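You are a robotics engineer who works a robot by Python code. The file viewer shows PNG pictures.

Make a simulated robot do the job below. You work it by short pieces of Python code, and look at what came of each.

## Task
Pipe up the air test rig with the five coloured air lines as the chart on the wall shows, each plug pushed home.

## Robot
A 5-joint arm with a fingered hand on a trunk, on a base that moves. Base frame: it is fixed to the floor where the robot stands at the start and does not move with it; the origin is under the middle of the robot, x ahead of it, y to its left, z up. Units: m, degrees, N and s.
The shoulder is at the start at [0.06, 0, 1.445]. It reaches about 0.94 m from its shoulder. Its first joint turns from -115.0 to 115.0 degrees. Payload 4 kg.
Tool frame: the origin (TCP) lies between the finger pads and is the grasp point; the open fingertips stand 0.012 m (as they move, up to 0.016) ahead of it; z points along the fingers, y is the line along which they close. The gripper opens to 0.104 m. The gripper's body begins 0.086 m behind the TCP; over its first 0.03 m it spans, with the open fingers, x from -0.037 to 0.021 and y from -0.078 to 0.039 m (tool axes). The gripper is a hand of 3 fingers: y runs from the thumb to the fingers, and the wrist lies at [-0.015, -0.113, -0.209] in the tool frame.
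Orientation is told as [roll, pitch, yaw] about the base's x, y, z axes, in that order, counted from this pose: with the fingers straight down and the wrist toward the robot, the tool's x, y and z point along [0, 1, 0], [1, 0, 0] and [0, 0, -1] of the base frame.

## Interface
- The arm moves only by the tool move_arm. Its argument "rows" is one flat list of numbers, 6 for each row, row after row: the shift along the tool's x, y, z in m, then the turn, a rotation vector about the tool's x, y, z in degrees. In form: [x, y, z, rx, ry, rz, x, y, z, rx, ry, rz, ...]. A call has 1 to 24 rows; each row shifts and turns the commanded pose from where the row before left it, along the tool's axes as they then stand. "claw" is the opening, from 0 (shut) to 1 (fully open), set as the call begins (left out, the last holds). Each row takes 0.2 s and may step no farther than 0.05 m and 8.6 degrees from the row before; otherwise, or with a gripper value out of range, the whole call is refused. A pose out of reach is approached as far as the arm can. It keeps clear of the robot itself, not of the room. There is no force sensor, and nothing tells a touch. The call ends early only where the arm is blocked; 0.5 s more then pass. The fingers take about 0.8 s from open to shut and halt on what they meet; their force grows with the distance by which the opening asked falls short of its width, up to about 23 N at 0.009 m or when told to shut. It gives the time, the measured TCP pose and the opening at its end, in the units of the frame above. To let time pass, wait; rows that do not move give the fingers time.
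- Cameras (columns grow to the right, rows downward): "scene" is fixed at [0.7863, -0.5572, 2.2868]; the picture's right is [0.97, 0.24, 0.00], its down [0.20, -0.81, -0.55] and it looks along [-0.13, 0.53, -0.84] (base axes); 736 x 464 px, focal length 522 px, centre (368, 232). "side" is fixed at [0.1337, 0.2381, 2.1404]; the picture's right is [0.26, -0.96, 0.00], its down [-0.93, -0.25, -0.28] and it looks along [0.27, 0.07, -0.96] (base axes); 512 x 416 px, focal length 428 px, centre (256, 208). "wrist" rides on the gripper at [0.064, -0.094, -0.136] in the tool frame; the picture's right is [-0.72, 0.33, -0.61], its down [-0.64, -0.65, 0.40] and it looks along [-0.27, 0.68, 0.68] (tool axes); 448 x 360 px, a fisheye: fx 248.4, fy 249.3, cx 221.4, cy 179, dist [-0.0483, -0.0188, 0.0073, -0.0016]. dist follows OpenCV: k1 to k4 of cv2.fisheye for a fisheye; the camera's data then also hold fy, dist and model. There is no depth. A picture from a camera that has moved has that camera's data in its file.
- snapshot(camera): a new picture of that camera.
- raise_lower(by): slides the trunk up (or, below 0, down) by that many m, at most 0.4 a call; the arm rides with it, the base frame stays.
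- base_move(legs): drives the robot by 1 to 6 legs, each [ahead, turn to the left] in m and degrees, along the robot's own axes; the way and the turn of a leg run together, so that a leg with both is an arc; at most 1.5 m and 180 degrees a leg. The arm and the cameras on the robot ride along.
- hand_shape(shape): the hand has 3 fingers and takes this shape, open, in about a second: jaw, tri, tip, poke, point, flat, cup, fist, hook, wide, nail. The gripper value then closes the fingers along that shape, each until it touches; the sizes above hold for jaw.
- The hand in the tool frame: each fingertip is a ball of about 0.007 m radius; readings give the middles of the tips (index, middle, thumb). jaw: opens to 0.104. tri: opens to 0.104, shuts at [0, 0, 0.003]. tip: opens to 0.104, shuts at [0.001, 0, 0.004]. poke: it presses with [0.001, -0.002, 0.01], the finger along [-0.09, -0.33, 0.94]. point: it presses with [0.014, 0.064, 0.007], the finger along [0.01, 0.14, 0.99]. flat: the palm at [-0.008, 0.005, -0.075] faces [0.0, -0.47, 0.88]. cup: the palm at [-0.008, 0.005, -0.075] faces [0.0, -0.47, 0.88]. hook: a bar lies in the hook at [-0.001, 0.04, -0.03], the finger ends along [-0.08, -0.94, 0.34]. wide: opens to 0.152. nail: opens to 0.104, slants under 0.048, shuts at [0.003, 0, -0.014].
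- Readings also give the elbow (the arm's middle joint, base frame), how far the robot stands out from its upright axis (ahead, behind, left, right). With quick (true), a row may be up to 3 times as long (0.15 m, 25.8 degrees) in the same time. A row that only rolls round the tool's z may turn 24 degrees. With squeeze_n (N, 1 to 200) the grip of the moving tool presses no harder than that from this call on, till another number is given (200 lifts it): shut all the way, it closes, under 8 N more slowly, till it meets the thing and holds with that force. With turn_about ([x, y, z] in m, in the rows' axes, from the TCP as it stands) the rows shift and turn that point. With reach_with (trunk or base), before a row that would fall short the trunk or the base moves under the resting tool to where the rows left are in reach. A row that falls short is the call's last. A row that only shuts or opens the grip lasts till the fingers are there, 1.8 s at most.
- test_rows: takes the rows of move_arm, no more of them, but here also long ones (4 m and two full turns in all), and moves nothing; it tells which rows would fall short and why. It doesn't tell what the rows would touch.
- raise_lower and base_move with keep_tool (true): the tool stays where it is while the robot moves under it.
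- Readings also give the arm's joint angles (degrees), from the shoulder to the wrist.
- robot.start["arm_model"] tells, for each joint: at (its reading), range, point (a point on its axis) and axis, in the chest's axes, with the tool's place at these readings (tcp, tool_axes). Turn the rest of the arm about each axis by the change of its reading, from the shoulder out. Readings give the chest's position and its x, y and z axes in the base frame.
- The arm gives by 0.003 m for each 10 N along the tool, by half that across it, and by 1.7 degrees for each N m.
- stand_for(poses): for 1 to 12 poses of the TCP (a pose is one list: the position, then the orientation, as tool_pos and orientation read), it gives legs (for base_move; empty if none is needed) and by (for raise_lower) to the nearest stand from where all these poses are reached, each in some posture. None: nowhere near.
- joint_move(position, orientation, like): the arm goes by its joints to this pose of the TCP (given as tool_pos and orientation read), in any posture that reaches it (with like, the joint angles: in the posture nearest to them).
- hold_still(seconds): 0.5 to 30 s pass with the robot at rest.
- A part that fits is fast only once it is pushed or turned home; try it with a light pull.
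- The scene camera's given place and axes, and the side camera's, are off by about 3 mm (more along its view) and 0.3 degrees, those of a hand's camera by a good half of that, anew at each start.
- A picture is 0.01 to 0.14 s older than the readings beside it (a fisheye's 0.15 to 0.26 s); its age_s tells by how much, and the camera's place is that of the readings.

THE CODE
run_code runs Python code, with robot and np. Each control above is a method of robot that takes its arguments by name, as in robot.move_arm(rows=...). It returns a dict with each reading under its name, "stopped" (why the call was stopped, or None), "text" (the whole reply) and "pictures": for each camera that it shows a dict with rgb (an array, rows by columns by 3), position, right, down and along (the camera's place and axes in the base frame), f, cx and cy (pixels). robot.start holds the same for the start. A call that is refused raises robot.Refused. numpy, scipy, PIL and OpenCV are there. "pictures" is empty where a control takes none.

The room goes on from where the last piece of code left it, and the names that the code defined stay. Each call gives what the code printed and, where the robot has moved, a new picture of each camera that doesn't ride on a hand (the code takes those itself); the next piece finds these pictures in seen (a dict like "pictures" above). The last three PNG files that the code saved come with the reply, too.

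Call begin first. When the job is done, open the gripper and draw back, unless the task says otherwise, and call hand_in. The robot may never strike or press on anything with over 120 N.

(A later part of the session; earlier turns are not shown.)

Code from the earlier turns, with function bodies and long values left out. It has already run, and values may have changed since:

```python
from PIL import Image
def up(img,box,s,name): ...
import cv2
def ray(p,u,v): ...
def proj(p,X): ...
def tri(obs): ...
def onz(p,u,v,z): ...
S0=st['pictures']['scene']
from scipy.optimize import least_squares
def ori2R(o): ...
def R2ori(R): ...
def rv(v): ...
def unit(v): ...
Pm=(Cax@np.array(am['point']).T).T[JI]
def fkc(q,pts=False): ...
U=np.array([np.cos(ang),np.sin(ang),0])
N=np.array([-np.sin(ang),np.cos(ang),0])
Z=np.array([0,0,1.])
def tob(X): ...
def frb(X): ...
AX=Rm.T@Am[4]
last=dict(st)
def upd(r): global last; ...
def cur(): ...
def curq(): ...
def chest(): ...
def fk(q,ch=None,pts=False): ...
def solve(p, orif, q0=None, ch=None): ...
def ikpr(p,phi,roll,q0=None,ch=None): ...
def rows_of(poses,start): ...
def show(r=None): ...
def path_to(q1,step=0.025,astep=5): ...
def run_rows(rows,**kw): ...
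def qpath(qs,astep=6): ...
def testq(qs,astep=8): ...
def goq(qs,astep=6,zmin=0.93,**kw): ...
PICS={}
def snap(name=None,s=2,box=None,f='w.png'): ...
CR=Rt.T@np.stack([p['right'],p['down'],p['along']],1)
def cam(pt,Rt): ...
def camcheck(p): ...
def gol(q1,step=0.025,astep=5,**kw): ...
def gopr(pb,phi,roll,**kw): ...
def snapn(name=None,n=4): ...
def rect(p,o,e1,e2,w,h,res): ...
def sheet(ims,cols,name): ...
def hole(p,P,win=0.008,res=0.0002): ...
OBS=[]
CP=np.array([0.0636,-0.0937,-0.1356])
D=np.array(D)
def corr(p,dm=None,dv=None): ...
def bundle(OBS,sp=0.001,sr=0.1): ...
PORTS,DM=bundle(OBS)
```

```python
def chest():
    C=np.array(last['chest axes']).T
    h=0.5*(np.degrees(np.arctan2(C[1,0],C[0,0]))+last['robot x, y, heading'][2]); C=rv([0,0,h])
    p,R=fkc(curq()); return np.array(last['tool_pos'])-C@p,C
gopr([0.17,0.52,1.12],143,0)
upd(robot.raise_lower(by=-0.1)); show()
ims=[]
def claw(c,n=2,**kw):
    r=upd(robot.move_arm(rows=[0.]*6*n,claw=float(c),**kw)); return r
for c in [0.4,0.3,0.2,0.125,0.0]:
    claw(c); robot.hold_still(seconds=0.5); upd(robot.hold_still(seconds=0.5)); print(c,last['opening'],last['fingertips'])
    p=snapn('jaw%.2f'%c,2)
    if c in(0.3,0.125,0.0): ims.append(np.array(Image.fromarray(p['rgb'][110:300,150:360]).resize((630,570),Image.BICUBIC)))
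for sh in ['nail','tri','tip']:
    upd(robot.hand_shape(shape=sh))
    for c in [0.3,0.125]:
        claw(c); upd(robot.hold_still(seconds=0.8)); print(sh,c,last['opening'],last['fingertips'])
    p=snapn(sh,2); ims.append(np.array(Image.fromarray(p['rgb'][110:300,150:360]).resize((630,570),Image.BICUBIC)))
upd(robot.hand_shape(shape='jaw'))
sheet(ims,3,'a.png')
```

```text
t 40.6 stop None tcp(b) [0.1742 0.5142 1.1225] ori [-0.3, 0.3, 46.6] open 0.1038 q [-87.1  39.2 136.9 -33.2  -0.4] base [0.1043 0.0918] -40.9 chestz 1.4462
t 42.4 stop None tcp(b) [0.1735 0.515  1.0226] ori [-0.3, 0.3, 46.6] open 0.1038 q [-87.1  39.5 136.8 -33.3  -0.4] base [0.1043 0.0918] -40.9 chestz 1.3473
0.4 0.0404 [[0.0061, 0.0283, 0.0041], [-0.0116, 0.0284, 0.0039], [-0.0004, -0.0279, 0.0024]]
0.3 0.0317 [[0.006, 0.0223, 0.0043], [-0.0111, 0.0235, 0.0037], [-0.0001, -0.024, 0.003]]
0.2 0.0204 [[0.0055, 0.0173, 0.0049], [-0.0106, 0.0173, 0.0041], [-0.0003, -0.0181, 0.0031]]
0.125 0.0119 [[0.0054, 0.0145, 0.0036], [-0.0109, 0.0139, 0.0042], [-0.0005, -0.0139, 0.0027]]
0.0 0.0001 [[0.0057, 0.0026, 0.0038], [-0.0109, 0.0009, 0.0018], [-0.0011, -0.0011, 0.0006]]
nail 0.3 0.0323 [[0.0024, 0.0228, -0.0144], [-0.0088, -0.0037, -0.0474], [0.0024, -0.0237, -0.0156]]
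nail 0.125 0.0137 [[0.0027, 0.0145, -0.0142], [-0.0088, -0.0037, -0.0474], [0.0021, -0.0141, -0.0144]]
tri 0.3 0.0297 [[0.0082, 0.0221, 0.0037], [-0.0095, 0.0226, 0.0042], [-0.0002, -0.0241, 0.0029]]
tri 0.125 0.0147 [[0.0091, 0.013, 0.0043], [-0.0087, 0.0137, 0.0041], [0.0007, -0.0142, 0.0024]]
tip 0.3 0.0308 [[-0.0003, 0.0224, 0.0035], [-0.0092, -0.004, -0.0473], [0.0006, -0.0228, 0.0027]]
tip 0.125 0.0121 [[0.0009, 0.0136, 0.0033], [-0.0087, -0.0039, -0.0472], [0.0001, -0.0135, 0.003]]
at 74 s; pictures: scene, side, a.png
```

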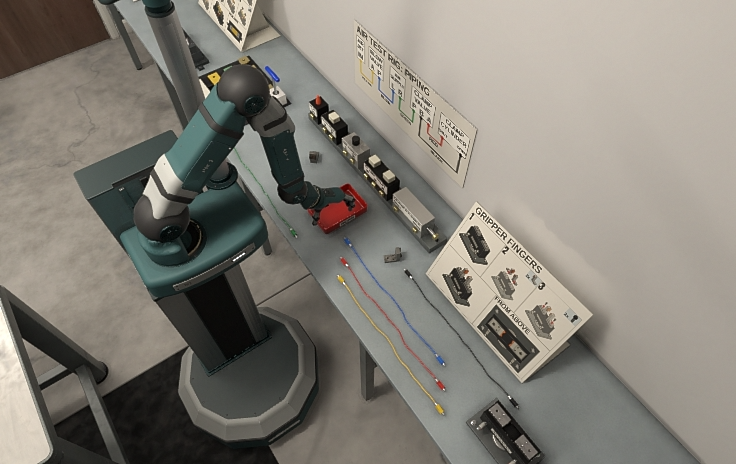

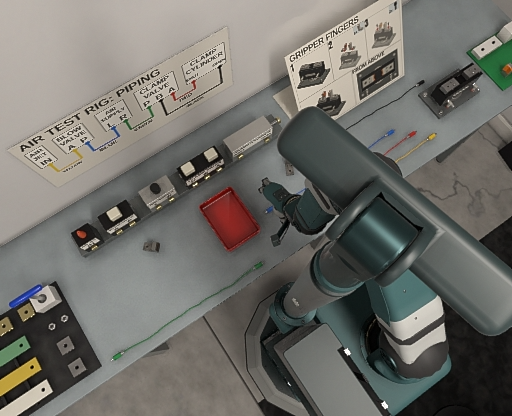

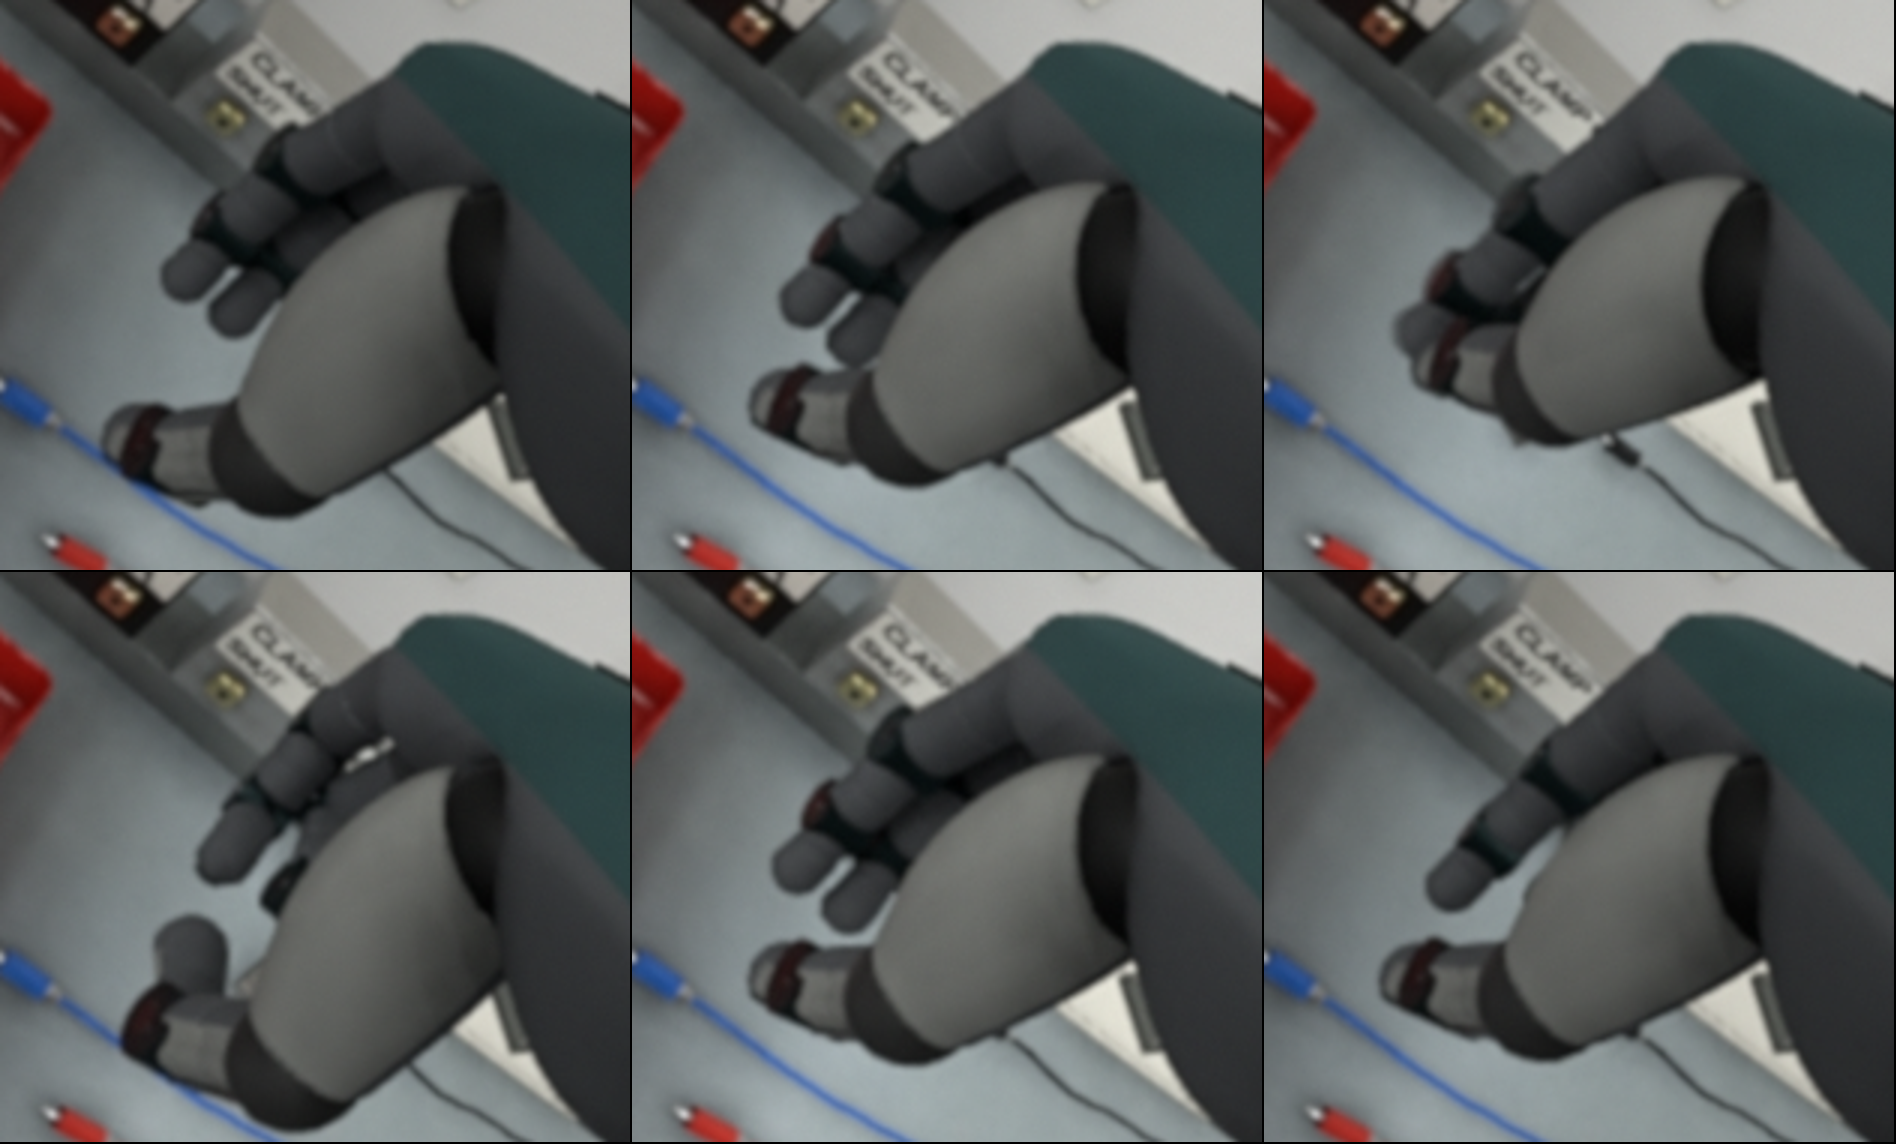

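```python
HB=-40.4
def pickR(R,pd): return [R[:,1]@pd*10,R[2,1]*10]
def ikpick(P,pd,rev=False,ch=None):
    q0=[-90,65,110,-32,0] if not rev else [-90,75,60,82,165]
    return solve(P,lambda R,q:pickR(R,pd),q0,ch)
def lean(q,ch=None): return np.degrees(np.arcsin(fk(q,ch)[1][2,0]))
def basepose():
    b=last['robot x, y, heading']; return tob(np.r_[b[:2],0])[:2],b[2]-HB
def base_u(du,ntarget=0.09):
    (u,n),h=basepose()
    # one gentle arc that steers toward the wanted distance from the bench
    if abs(du)>0.12:
        hw=np.clip(np.degrees((ntarget-n)/np.sign(du)/0.6),-1.5,1.5); turn=float(np.clip(hw-h,-2,2))
    else: turn=0.
    r=upd(robot.base_move(legs=[[float(du),turn]])); show(); return r
def du_for(P,pd,theta,rev=False):
    c,C=chest(); best=None
    x=pd*np.cos(np.radians(theta))+Z*np.sin(np.radians(theta)); z=-Z*np.cos(np.radians(theta))+pd*np.sin(np.radians(theta)); R=np.stack([x,np.cross(z,x),z],1)
    a=R@AX; W=P+R@[-0.0151,-0.1135,-0.2092]; S=c+C@Pm[1]; a=tob(a); d=tob(W-S)
    return d[0]-d[1]*a[0]/a[1]
P=frb([0.30,0.458,0.90]); du=du_for(P,-U,2); print(du)
gopr([0.17,0.48,0.98],143,0)
base_u(du)
q,e=ikpick(frb([0.30,0.458,0.90]),-U); print(q,e,lean(q))
claw(0.35)
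gol(q)
p=snapn('y1'); up(p['rgb'],(0,0,448,360),3,'w.png')
```

```text
0.17012972280963248
t 76.6 stop None tcp(b) [0.1722 0.4795 0.9798] ori [-0.3, 0.3, 46.6] open 0.0956 q [-87.   47.8 139.3 -44.3  -0.5] base [0.1043 0.0918] -40.9 chestz 1.3473
t 78.5 stop None tcp(b) [0.3438 0.4795 0.9807] ori [-0.2, 0.3, 47.1] open 0.0956 q [-87.1  47.7 139.2 -44.   -0.4] base [0.2817 0.0911] -40.4 chestz 1.3474
[-93.3869  64.5765 133.1495 -54.7947   4.2568] 3.1574522858982897e-13 2.5641892357922123
t 82.6 stop None tcp(b) [0.2989 0.4578 0.8988] ori [2.6, 0.3, 49.4] open 0.0371 q [-93.3  64.6 133.  -54.8   4.3] base [0.2816 0.0911] -40.4 chestz 1.3477
at 83 s; pictures: scene, side, w.png
```

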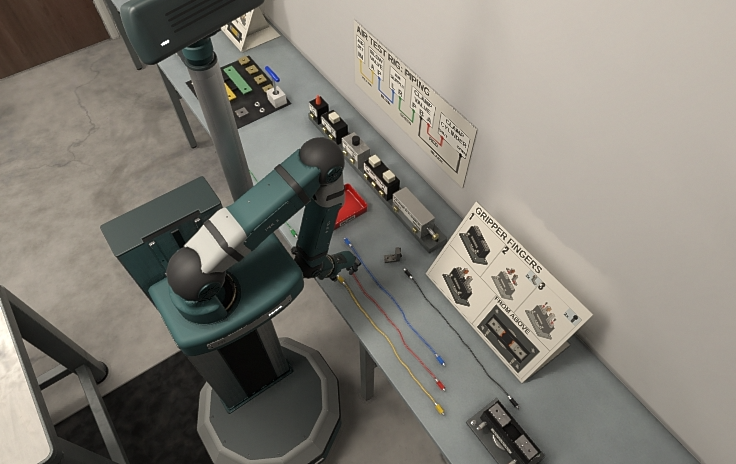

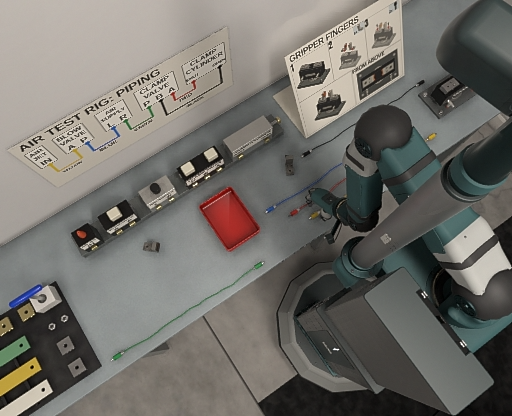

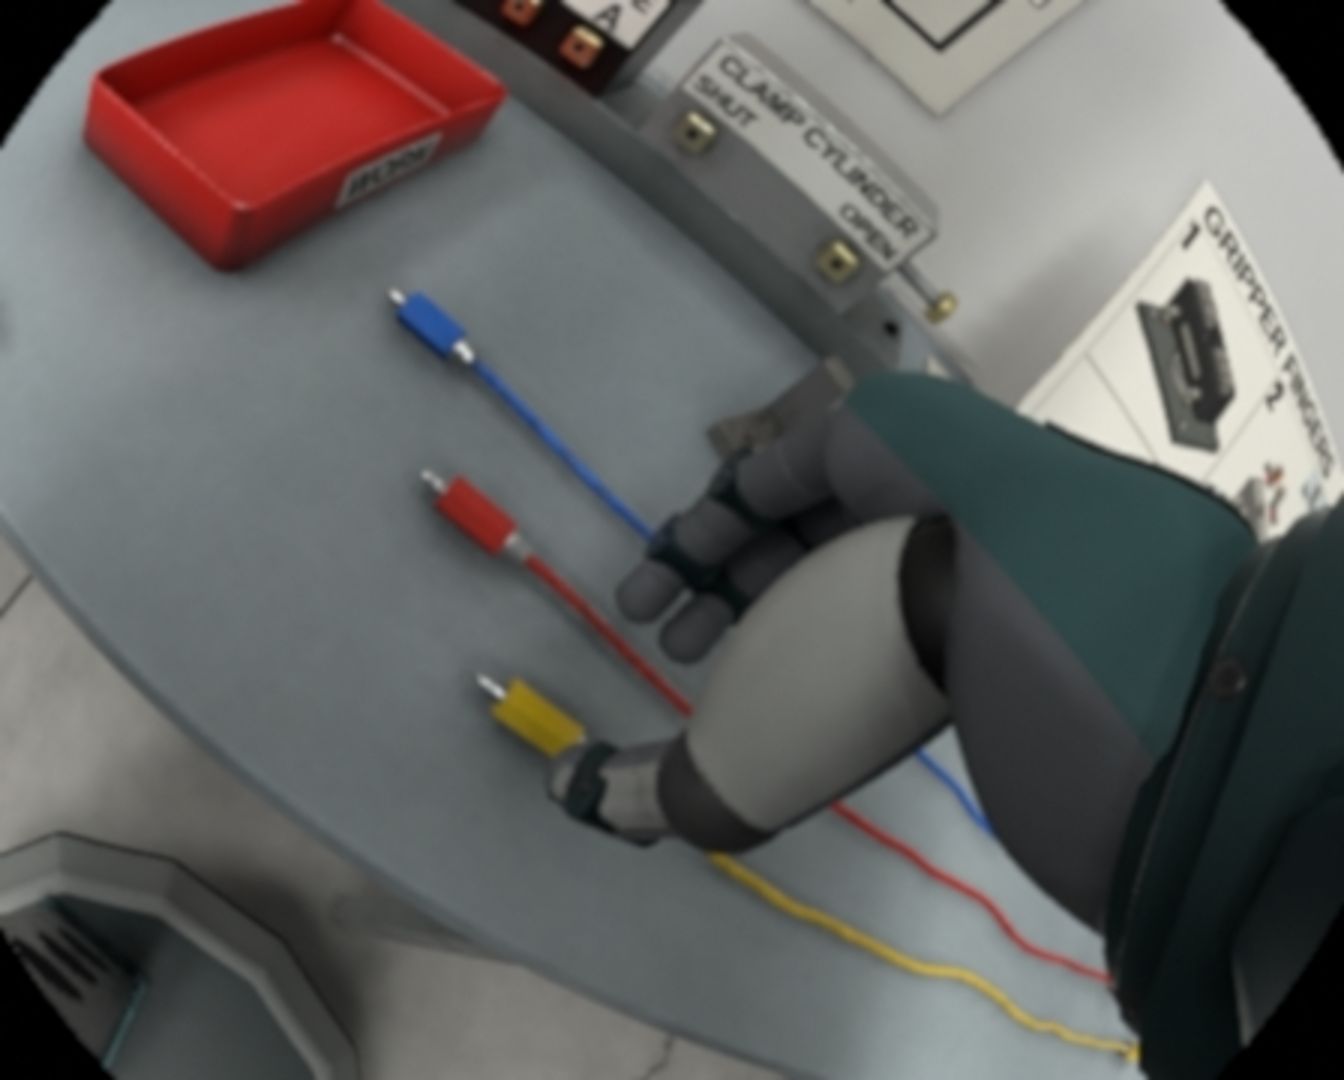

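```python
def chroma(rgb,col):
    r,g,b=[rgb[...,i].astype(float) for i in range(3)]
    if col=='y': return np.minimum(r,g)-b
    if col=='r': return r-np.maximum(g,b)
    if col=='b': return b-r
    if col=='g': return g-np.maximum(r,b)
    if col=='k': return -(r+g+b)/3
def hexverts(C,pd,L,AF,roll=0):
    e1=unit(np.cross(Z,pd)); e2=np.cross(pd,e1); a=np.radians(np.arange(6)*60+roll); rr=AF/np.sqrt(3)
    ring=rr*(np.cos(a)[:,None]*e1+np.sin(a)[:,None]*e2)
    return np.r_[C+ring+pd*L/2,C+ring-pd*L/2]
from scipy.spatial import ConvexHull
from scipy.special import erf
def sdist(uv,px):
    eq=ConvexHull(uv).equations; return (px@eq[:,:2].T+eq[:,2]).max(1)
def dirb(yaw,pitch=0): y,p=np.radians([yaw,pitch]); return (U*np.cos(y)+N*np.sin(y))*np.cos(p)+Z*np.sin(p)
def alpha(p,C,col,r=26):
    u,v=proj(p,C); xs,ys=np.meshgrid(np.arange(int(u)-r,int(u)+r+1),np.arange(int(v)-r,int(v)+r+1))
    ok=(xs>=0)&(xs<448)&(ys>=0)&(ys<360); xs,ys=xs[ok],ys[ok]
    c=chroma(p['rgb'][ys,xs],col); bg=np.median(c); fg=np.percentile(c,96)
    return np.stack([xs,ys],1).astype(float),((c-bg)/(fg-bg)).clip(0,1)
def silres(p,V,px,al,sig=0.9):
    return 0.5*(1-erf(sdist(proj(p,V),px)/sig/1.414))-al
for col,c0,vs in [('b',[0.195,0.553],['v5','v6','y1']),('r',[0.25,0.503],['v5','y1']),('y',[0.295,0.46],['v5','v6','y1'])]:
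  for dm in (None,DM):
    cs=[corr(PICS[v],dm) for v in vs]; data=[alpha(c,frb(c0+[0.856]),col) for c in cs]
    f=lambda x:np.concatenate([silres(c,hexverts(frb(x[:3]),dirb(x[3]),x[4],x[5]),*d) for c,d in zip(cs,data)])
    s=least_squares(f,c0+[0.856,180,0.024,0.012],x_scale=[1e-3]*3+[3,1e-3,1e-3],loss='soft_l1',f_scale=0.3); print(col,s.x,s.cost)
p=PICS['y1']
for k in (6,7,8,9):
    uv,X,sc=hole(corr(p,DM),PORTS[k]); print(k,tob(X)-tob(PORTS[k]),sc)
```

```text
b [  0.192    0.5486   0.8608 178.9805   0.0212   0.0105] 35.2223955932136
b [  0.1917   0.5493   0.8633 179.3518   0.0211   0.0105] 32.77894811435404
r [  0.2472   0.5006   0.8584 179.7505   0.0219   0.0107] 18.808816622413016
r [  0.2469   0.5018   0.8603 179.7404   0.022    0.0107] 17.064238438693334
y [  0.2944   0.4581   0.8582 180.989    0.0194   0.0103] 30.04420054887626
y [  0.2943   0.4595   0.8599 181.2935   0.0196   0.0103] 28.475902971857938
6 [-0.0002  0.      0.0031] 0.037238121032714844
7 [-0.0006  0.      0.0031] 0.3821220397949219
8 [-0.0009  0.      0.0027] 0.4787173271179199
9 [-0.0008  0.      0.0026] 0.44898033142089844
at 83 s; pictures: none, as the robot has not moved
```

```python
CT=cam(np.zeros(3),np.eye(3))
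def onx(c,u,v,x):
    o,d=ray(c,u,v); return o+d*(x-o[0])/d[0]
for dm in (None,DM):
    c=corr(CT,dm); print('tips',proj(c,np.array([[0.0056,0.0138,0.004],[-0.011,0.0138,0.004],[0,-0.014,0.003]])))
for nm,uv in [('DIP',(221,196)),('PIP',(241,173)),('MCP',(279,153))]:
    for x in (0.006,0.009,0.012,0.014):
        X=onx(CT,*uv,x); print(nm,X,'height',-X@AX,'lat',X[1]*.7987-X[2]*.6018,'px/15mm',0.015/np.linalg.norm(X-CP)*248)
def draw(p,box,s,pts=(),circs=(),polys=()):
    im=Image.fromarray(p['rgb']).crop(box); im=np.array(im.resize((im.width*s,im.height*s),Image.BICUBIC))
    T=lambda uv:((np.asarray(uv)-box[:2]+.5)*s-.5)
    for uv in pts: cv2.drawMarker(im,tuple(T(uv).round().astype(int).tolist()),(255,0,255),cv2.MARKER_CROSS,9,1)
    for uv,r in circs: cv2.circle(im,tuple(T(uv).round().astype(int).tolist()),int(round(r*s)),(0,255,255),1)
    for uv in polys: cv2.polylines(im,[T(uv).round().astype(np.int32)],True,(0,255,0),1)
    return im
tips=np.array([[0.0056,0.0138,0.004],[-0.011,0.0138,0.004],[0,-0.014,0.003]])
ims=[]
for dm in (None,DM):
    c=corr(CT,dm); ims.append(draw(PICS['jaw0.12'],(180,140,290,270),7,circs=[(proj(c,t),0.0075/np.linalg.norm(t-CP)*248) for t in tips]))
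sheet(ims,2,'a.png')
```

```text
tips [[209.8835 210.1438]
 [225.7954 223.1316]
 [202.4497 244.0222]]
tips [[208.4924 212.409 ]
 [224.3547 225.3302]
 [200.9374 246.1214]]
DIP [ 0.006   0.0243 -0.0044] height -0.011068326181526518 lat 0.022027466181986824 px/15mm 20.045224846010672
DIP [ 0.009   0.0181 -0.0112] height -0.001914353593709515 lat 0.021232592422508342 px/15mm 21.146610826560714
DIP [ 0.012   0.012  -0.0181] height 0.007239618994107439 lat 0.02043771866302986 px/15mm 22.376064944384005
DIP [ 0.014   0.0079 -0.0226] height 0.013342267385985427 lat 0.01990780282337755 px/15mm 23.278325627625293
PIP [ 0.006   0.0408 -0.0201] height -0.008477518691563882 lat 0.044650892803433505 px/15mm 19.958992385730884
PIP [ 0.009   0.0338 -0.0261] height 0.0005415160061509158 lat 0.04267771557408799 px/15mm 21.05564031901281
PIP [ 0.012   0.0268 -0.0321] height 0.009560550703865654 lat 0.04070453834474252 px/15mm 22.279805453839128
PIP [ 0.014   0.0221 -0.0361] height 0.015573240502342173 lat 0.03938908685851218 px/15mm 23.17818470601006
MCP [ 0.006   0.035  -0.0594] height 0.026385989989894863 lat 0.06371230758587523 px/15mm 23.210558353175518
MCP [ 0.009   0.0283 -0.0634] height 0.033589216943783654 lat 0.0607463483366109 px/15mm 24.48586375719615
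MCP [ 0.012   0.0216 -0.0673] height 0.04079244389767244 lat 0.05778038908734656 px/15mm 25.909460487265694
MCP [ 0.014   0.0171 -0.07  ] height 0.04559459520026496 lat 0.055803082921170345 px/15mm 26.954196797236083
at 83 s; pictures: a.png
```

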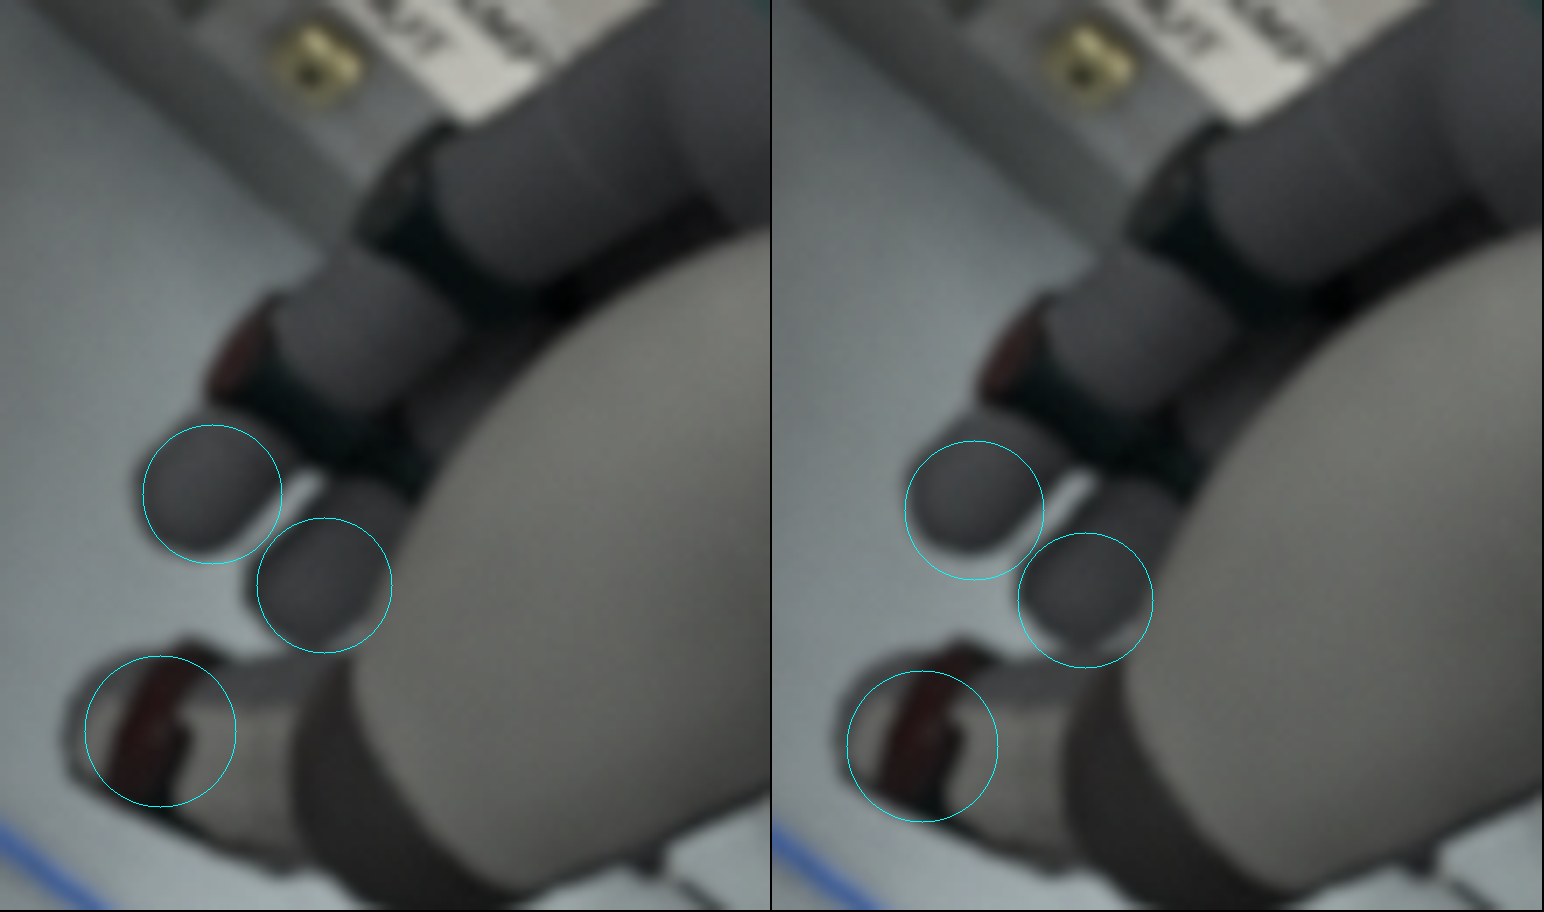

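```python
LB,AF=0.022,0.011
def fitplug(p,col,C0,yaw0,z):
    px,al=alpha(p,C0,col); c0=tob(C0)
    f=lambda x:silres(p,hexverts(frb([x[0],x[1],z]),dirb(x[2]),LB,AF),px,al)
    w=al>0.5; uv=px[w].mean(0)
    best=None
    for c in (c0,tob(onz(p,*uv,z))):
        s=least_squares(f,[c[0],c[1],yaw0],x_scale=[1e-3,1e-3,3],loss='soft_l1',f_scale=0.3)
        if best is None or s.cost<best.cost: best=s
    s=best
    return frb([s.x[0],s.x[1],z]),s.x[2],s.cost
def shift(d,**kw):
    # move the TCP by d (base frame), keeping the closing line's direction
    q0=curq(); p,R=fk(q0); y=R[:,1]; e1=unit(np.cross(y,Z)); e2=np.cross(e1,y)
    q,e=solve(p+d,lambda R,q:[R[:,1]@e1*10,R[:,1]@e2*10],q0); assert e<0.02
    poses,qs=path_to(q,kw.pop('step',0.01)); return run_rows(rows_of(poses,fk(q0)),**kw)
C,yaw,cost=fitplug(PICS['y1'],'y',frb([0.2944,0.4581,0.858]),180,0.858); print(tob(C),yaw,cost)
claw(0.28)
pd=dirb(yaw); P=C-0.004*pd; P[2]=0.874
q,e=ikpick(P,pd); print(q,lean(q)); gol(q,step=0.01)
log=[]
for i in range(10):
    robot.hold_still(seconds=0.5); p=snap(f=None)
    px,al=alpha(p,frb([0.2469,0.501,0.858]),'r',22); w=al*(al>0.3); uv=(px*w[:,None]).sum(0)/w.sum()
    log.append(uv); print(i,tob(cur()[0]),round(p['position'][2],4),uv,np.array(last['fingertips'])[:,1:].ravel(),last['stopped'])
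    if i>1 and np.linalg.norm(log[-1]-log[-3])<1.0: break
    if i<9: shift(-0.0015*Z)
p=snapn('y2'); up(p['rgb'],(120,130,300,300),6,'w.png')
```

```text
[0.2948 0.4583 0.858 ] 179.8650704350611 5.147252845096962
[-93.3259  69.2593 129.5692 -55.9006   4.3522] 2.621825291689836
t 84.8 stop None tcp(b) [0.3006 0.4581 0.8755] ori [2.6, 0.3, 49.4] open 0.0278 q [-93.3  69.2 129.7 -56.1   4.2] base [0.2816 0.0911] -40.4 chestz 1.3477
0 [0.3006 0.4581 0.8755] 1.0145 [168.8722 158.1275] [ 0.0223  0.0039  0.0219  0.0034 -0.0209  0.0032] None
1 [0.3004 0.4581 0.8732] 1.0134 [170.2373 157.02  ] [ 0.0223  0.0039  0.0219  0.0034 -0.0209  0.0032] None
2 [0.2996 0.4583 0.872 ] 1.0113 [170.8407 156.1357] [ 0.0223  0.0039  0.0219  0.0034 -0.0209  0.0032] None
3 [0.2996 0.4588 0.87  ] 1.0107 [171.5637 155.3256] [ 0.0223  0.0039  0.0219  0.0034 -0.0209  0.0032] None
4 [0.2997 0.4588 0.8688] 1.0088 [172.1846 155.4567] [ 0.0223  0.0039  0.0219  0.0034 -0.0209  0.0032] None
5 [0.2997 0.4591 0.8671] 1.0062 [173.2322 153.4161] [ 0.0223  0.0039  0.0219  0.0034 -0.0209  0.0032] None
6 [0.2994 0.4577 0.8666] 1.0055 [173.8726 153.6138] [ 0.0223  0.0039  0.0219  0.0034 -0.0209  0.0032] None
7 [0.2984 0.4592 0.864 ] 1.0027 [175.9598 151.8334] [ 0.0223  0.0039  0.0219  0.0034 -0.0209  0.0032] None
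8 [0.2991 0.4577 0.8632] 1.0016 [176.3391 151.0966] [ 0.0223  0.0039  0.0219  0.0034 -0.0209  0.0032] None
9 [0.2982 0.4601 0.8617] 1.0015 [176.5725 150.5082] [ 0.0223  0.0039  0.0214  0.0039 -0.0209  0.0032] None
at 95 s; pictures: scene, side, w.png
```

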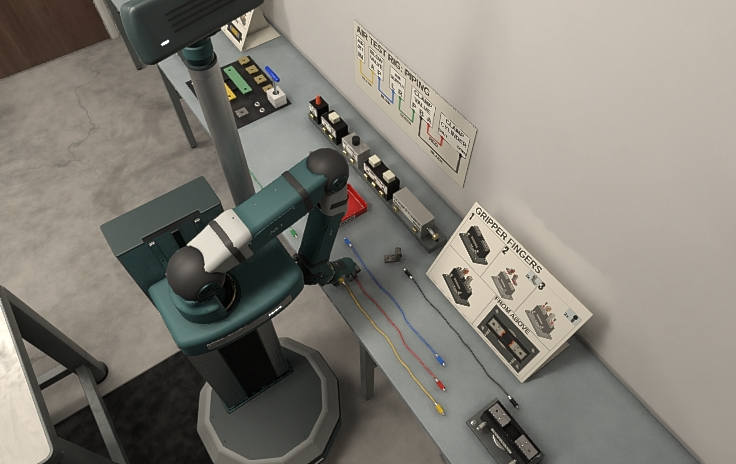

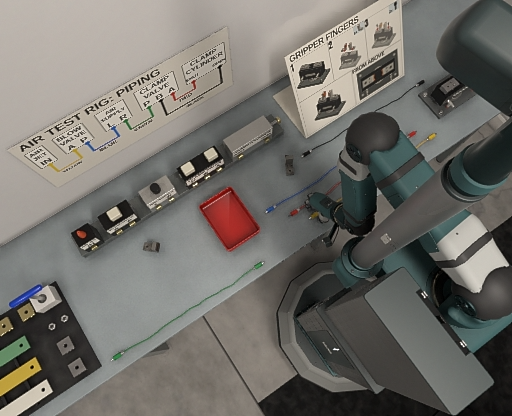

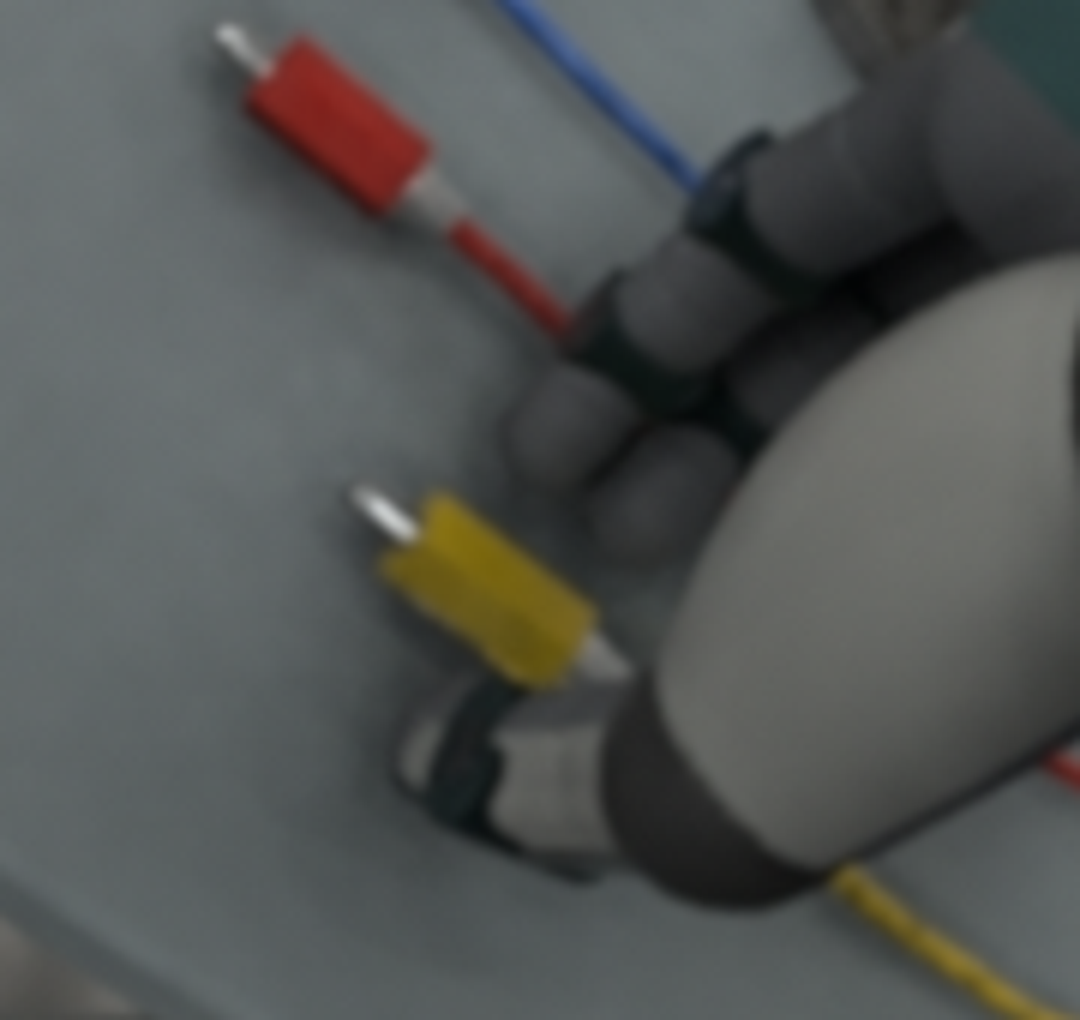

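```python
ZB=0.850
def campose(p):
    M=np.stack([p['right'],p['down'],p['along']],1); R=M@CR.T; return p['position']-R@CP,R
def plug_in_tool(p,col,C0,yaw):
    C,yaw,cost=fitplug(p,col,C0,yaw,ZB+AF/2); t,R=campose(p); return R.T@(C-t),R.T@dirb(yaw),C,yaw,cost
print(plug_in_tool(PICS['y2'],'y',C,180))
shift(-0.001*Z); print(last['fingertips'])
claw(0.0,n=1,squeeze_n=8); upd(robot.hold_still(seconds=1)); print(last['opening'],last['fingertips'])
p=snapn('y3'); a=draw(p,(150,170,260,280),6)
claw(0.0,n=1,squeeze_n=200); upd(robot.hold_still(seconds=1)); print(last['opening'],last['fingertips'])
p=snapn('y4'); b=draw(p,(150,170,260,280),6)
sheet([a,b],2,'a.png'); show()
```

```text
(array([ 0.0038, -0.0012,  0.0076]), array([0.9976, 0.0539, 0.0446]), array([0.521 , 0.1565, 0.8555]), np.float64(176.96877282022044), np.float64(7.917952210536479))
[[0.0061, 0.0223, 0.0039], [-0.0116, 0.0214, 0.0039], [0.0, -0.0209, 0.0032]]
0.0085 [[0.0057, 0.0103, 0.0028], [-0.0116, 0.0064, 0.0046], [0.0012, -0.0132, 0.0035]]
0.0054 [[0.0048, 0.0103, 0.004], [-0.0104, 0.0072, 0.0046], [0.0021, -0.0116, 0.0038]]
t 98.9 stop None tcp(b) [0.3009 0.4578 0.8624] ori [2.5, 0.2, 49.5] open 0.0054 q [-93.2  71.6 127.8 -56.7   4.2] base [0.2816 0.0911] -40.4 chestz 1.3477
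at 99 s; pictures: scene, side, a.png
```

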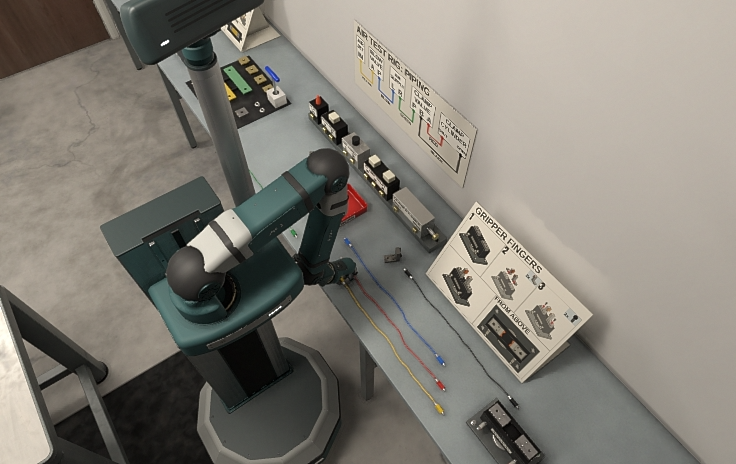

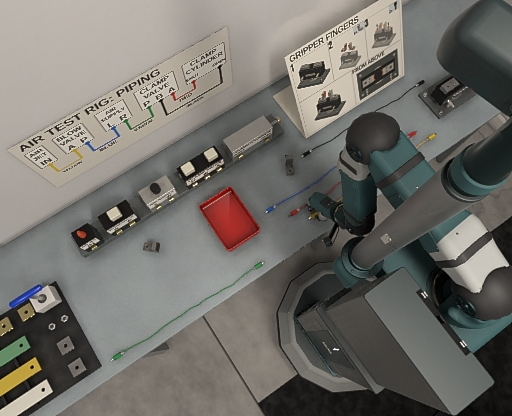

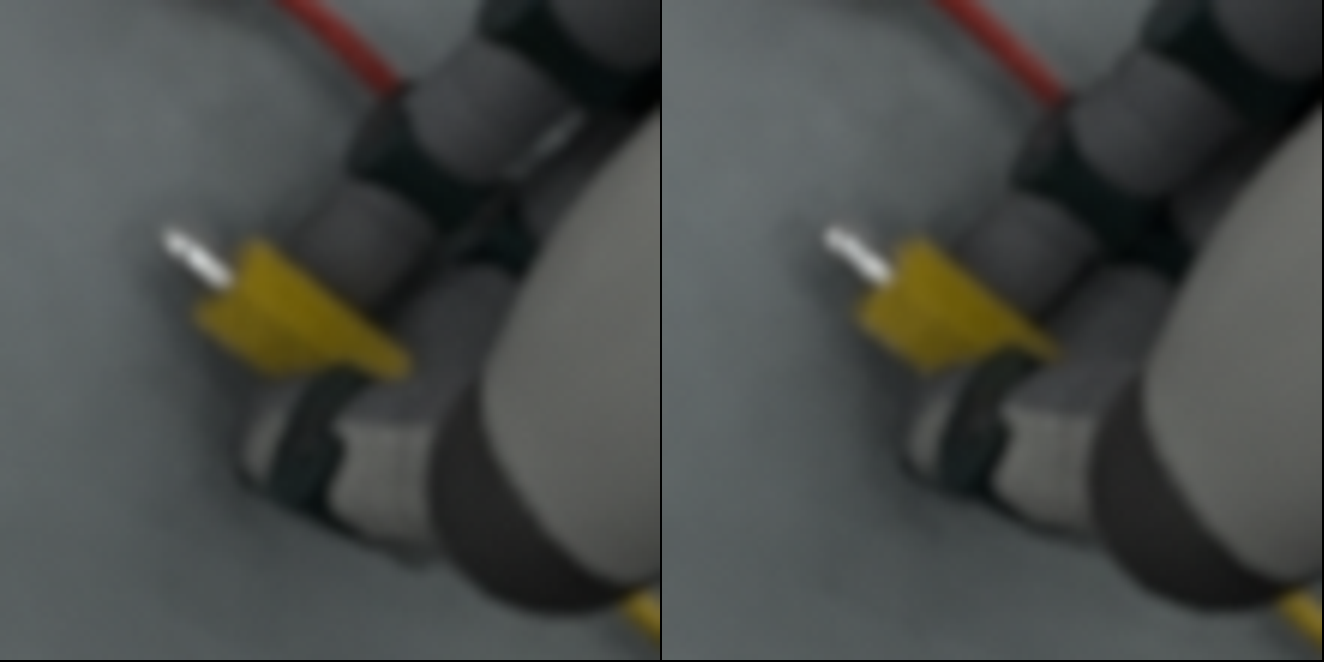

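```python
shift(0.016*Z,step=0.004); upd(robot.hold_still(seconds=0.5)); print(last['opening'],last['fingertips'])
p=snapn('y5'); a=draw(p,(150,170,260,280),6)
shift(0.04*Z,step=0.01); upd(robot.hold_still(seconds=0.5)); print(last['opening'],last['fingertips'])
p=snapn('y6'); b=draw(p,(150,170,260,280),6)
sheet([a,b],2,'a.png'); show(); up(p['rgb'],(0,0,448,360),2,'w.png')
```

```text
0.0053 [[0.0048, 0.0103, 0.004], [-0.0104, 0.0072, 0.0046], [0.0021, -0.0116, 0.0038]]
0.0053 [[0.0048, 0.0103, 0.004], [-0.0104, 0.0072, 0.0046], [0.0021, -0.0116, 0.0038]]
t 102.6 stop None tcp(b) [0.3007 0.4586 0.917 ] ori [2.6, 0.3, 49.6] open 0.0053 q [-93.3  61.3 135.1 -53.6   4.3] base [0.2816 0.0911] -40.4 chestz 1.3477
at 103 s; pictures: scene, side, a.png, w.png
```

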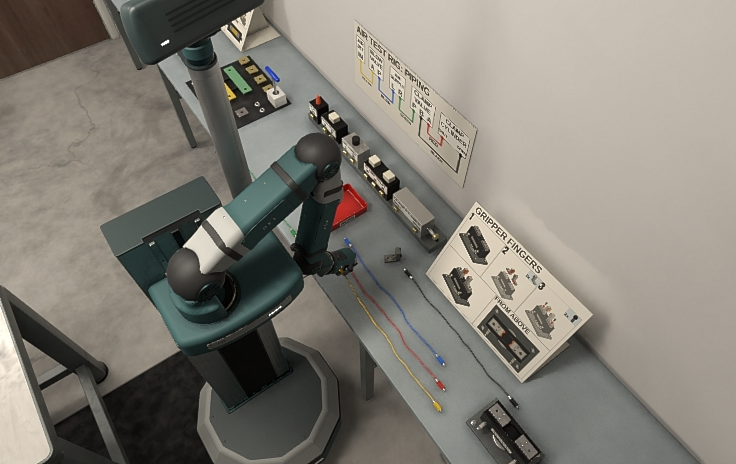

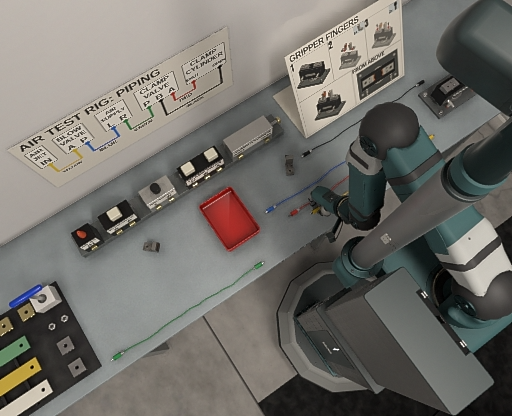

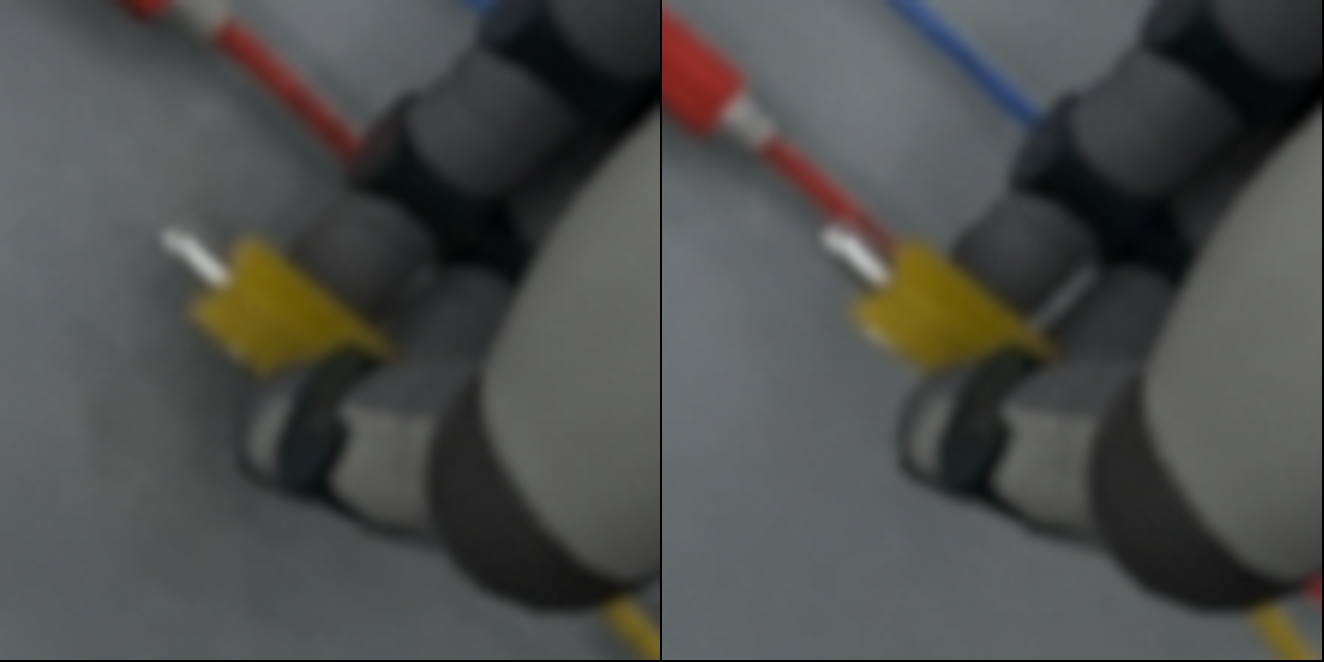

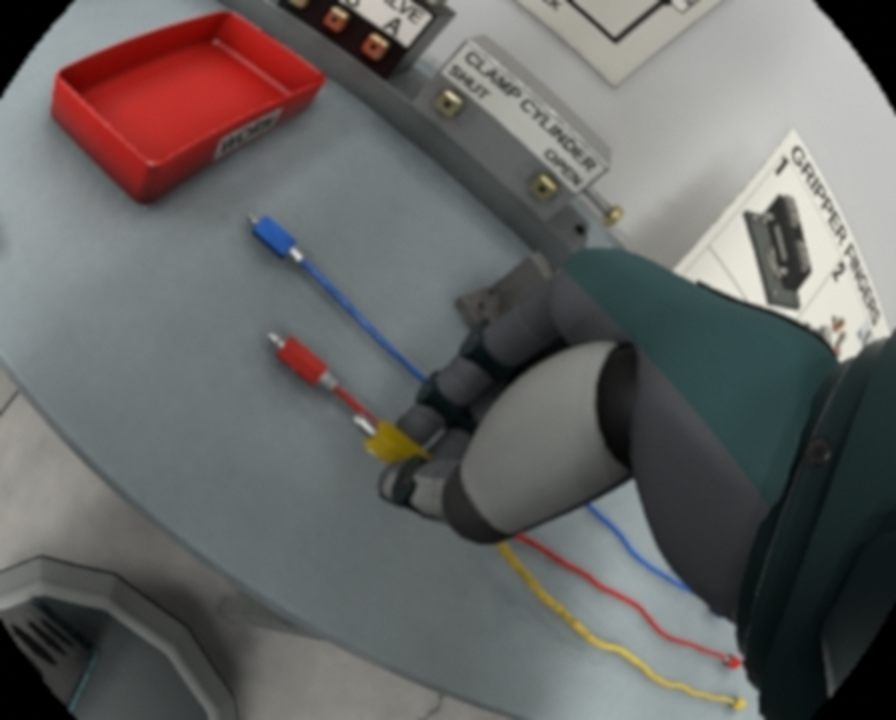

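```python
shift(0.014*N)
print(tob(onz(S0,139,68,0)))
base_u(-0.4)
p=snap(f='w.png'); 
a=robot.snapshot(camera='scene')['pictures']['scene']; up(a['rgb'],(210,120,500,440),3,'a.png')
```

```text
[-2.1887  0.4896  0.    ]
t 106.4 stop None tcp(b) [-0.099   0.4725  0.9169] ori [2.3, 0.4, 49.4] open 0.0053 q [-93.1  60.9 133.1 -51.1   4.1] base [-0.1184  0.0887] -40.4 chestz 1.3468
at 106 s; pictures: scene, side, w.png, a.png
```

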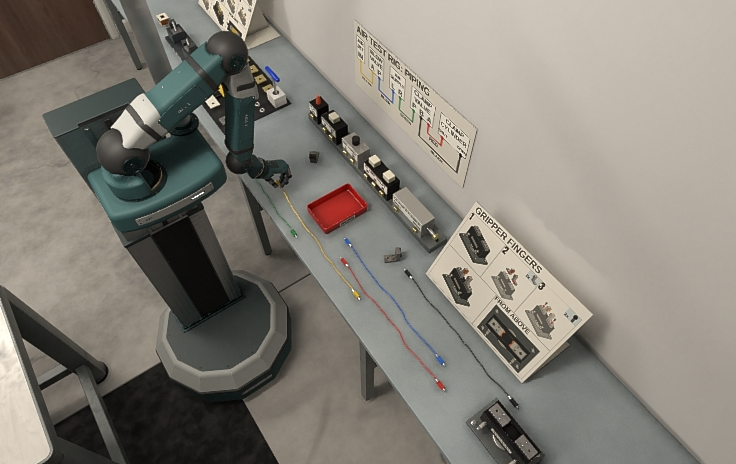

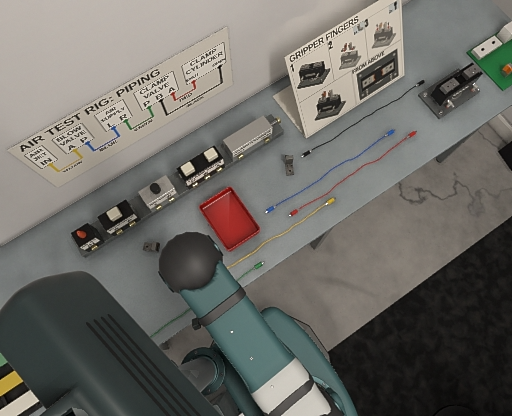

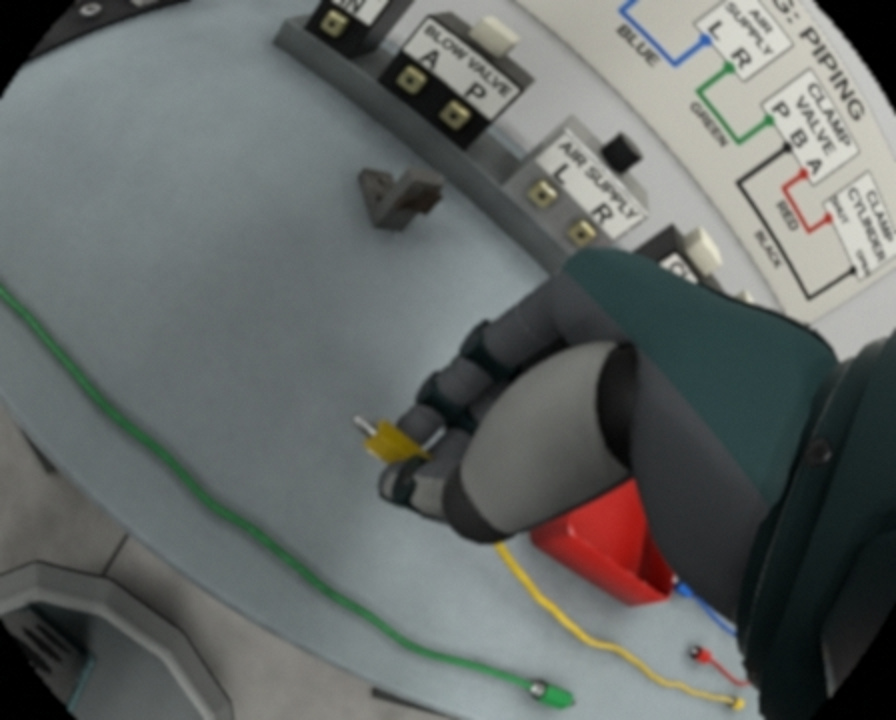

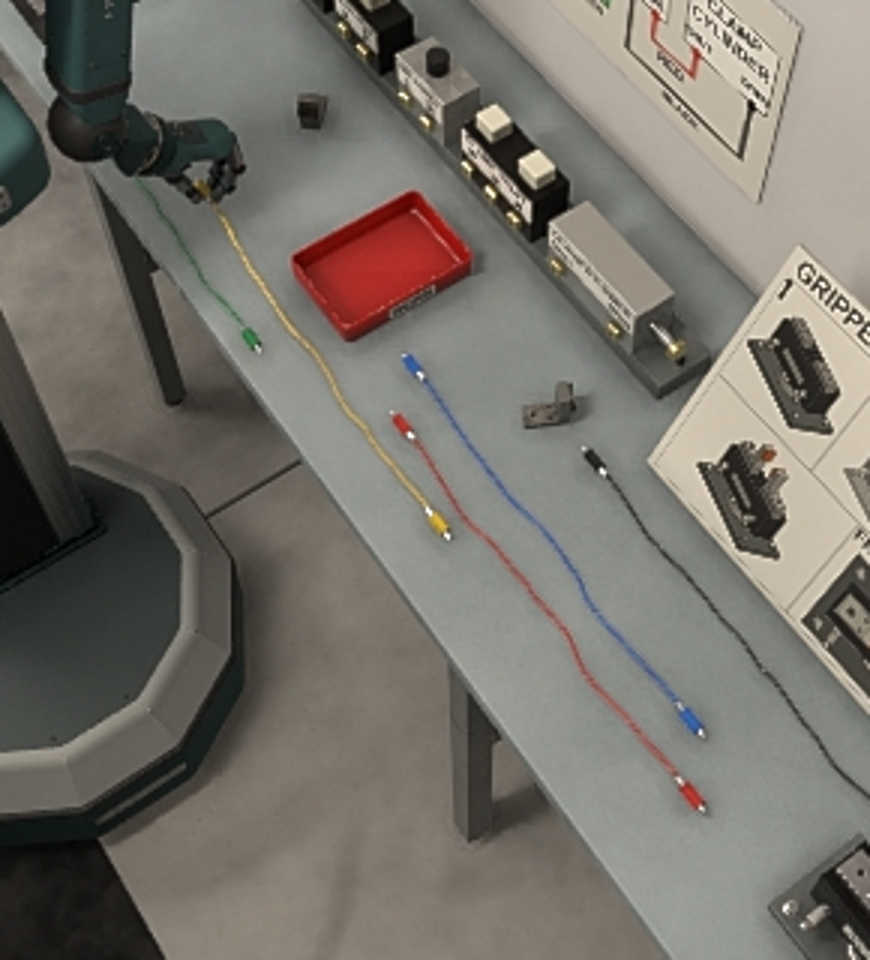

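```python
snapn('y7')
base_u(-0.2); snapn('y8')
shift(0.015*N)
base_u(-0.22); snapn('y9')
up(PICS['y9']['rgb'],(0,0,448,360),2,'w.png'); up(PICS['y8']['rgb'],(0,0,448,360),2,'b.png')
def scene(box=(170,60,460,330),s=4,f='a.png'):
    a=robot.snapshot(camera='scene')['pictures']['scene']; up(a['rgb'],box,s,f); return a
a=scene()
```

```text
t 108.6 stop None tcp(b) [-0.2996  0.4742  0.9167] ori [2.5, 0.5, 49.2] open 0.0053 q [-93.1  60.9 133.1 -51.    4.1] base [-0.3241  0.0864] -40.7 chestz 1.3483
t 111.4 stop None tcp(b) [-0.5137  0.4885  0.9168] ori [2.3, 0.3, 49.0] open 0.0053 q [-93.   60.8 129.9 -47.4   4. ] base [-0.5409  0.0889] -40.8 chestz 1.3474
at 112 s; pictures: scene, side, w.png, b.png, a.png
```

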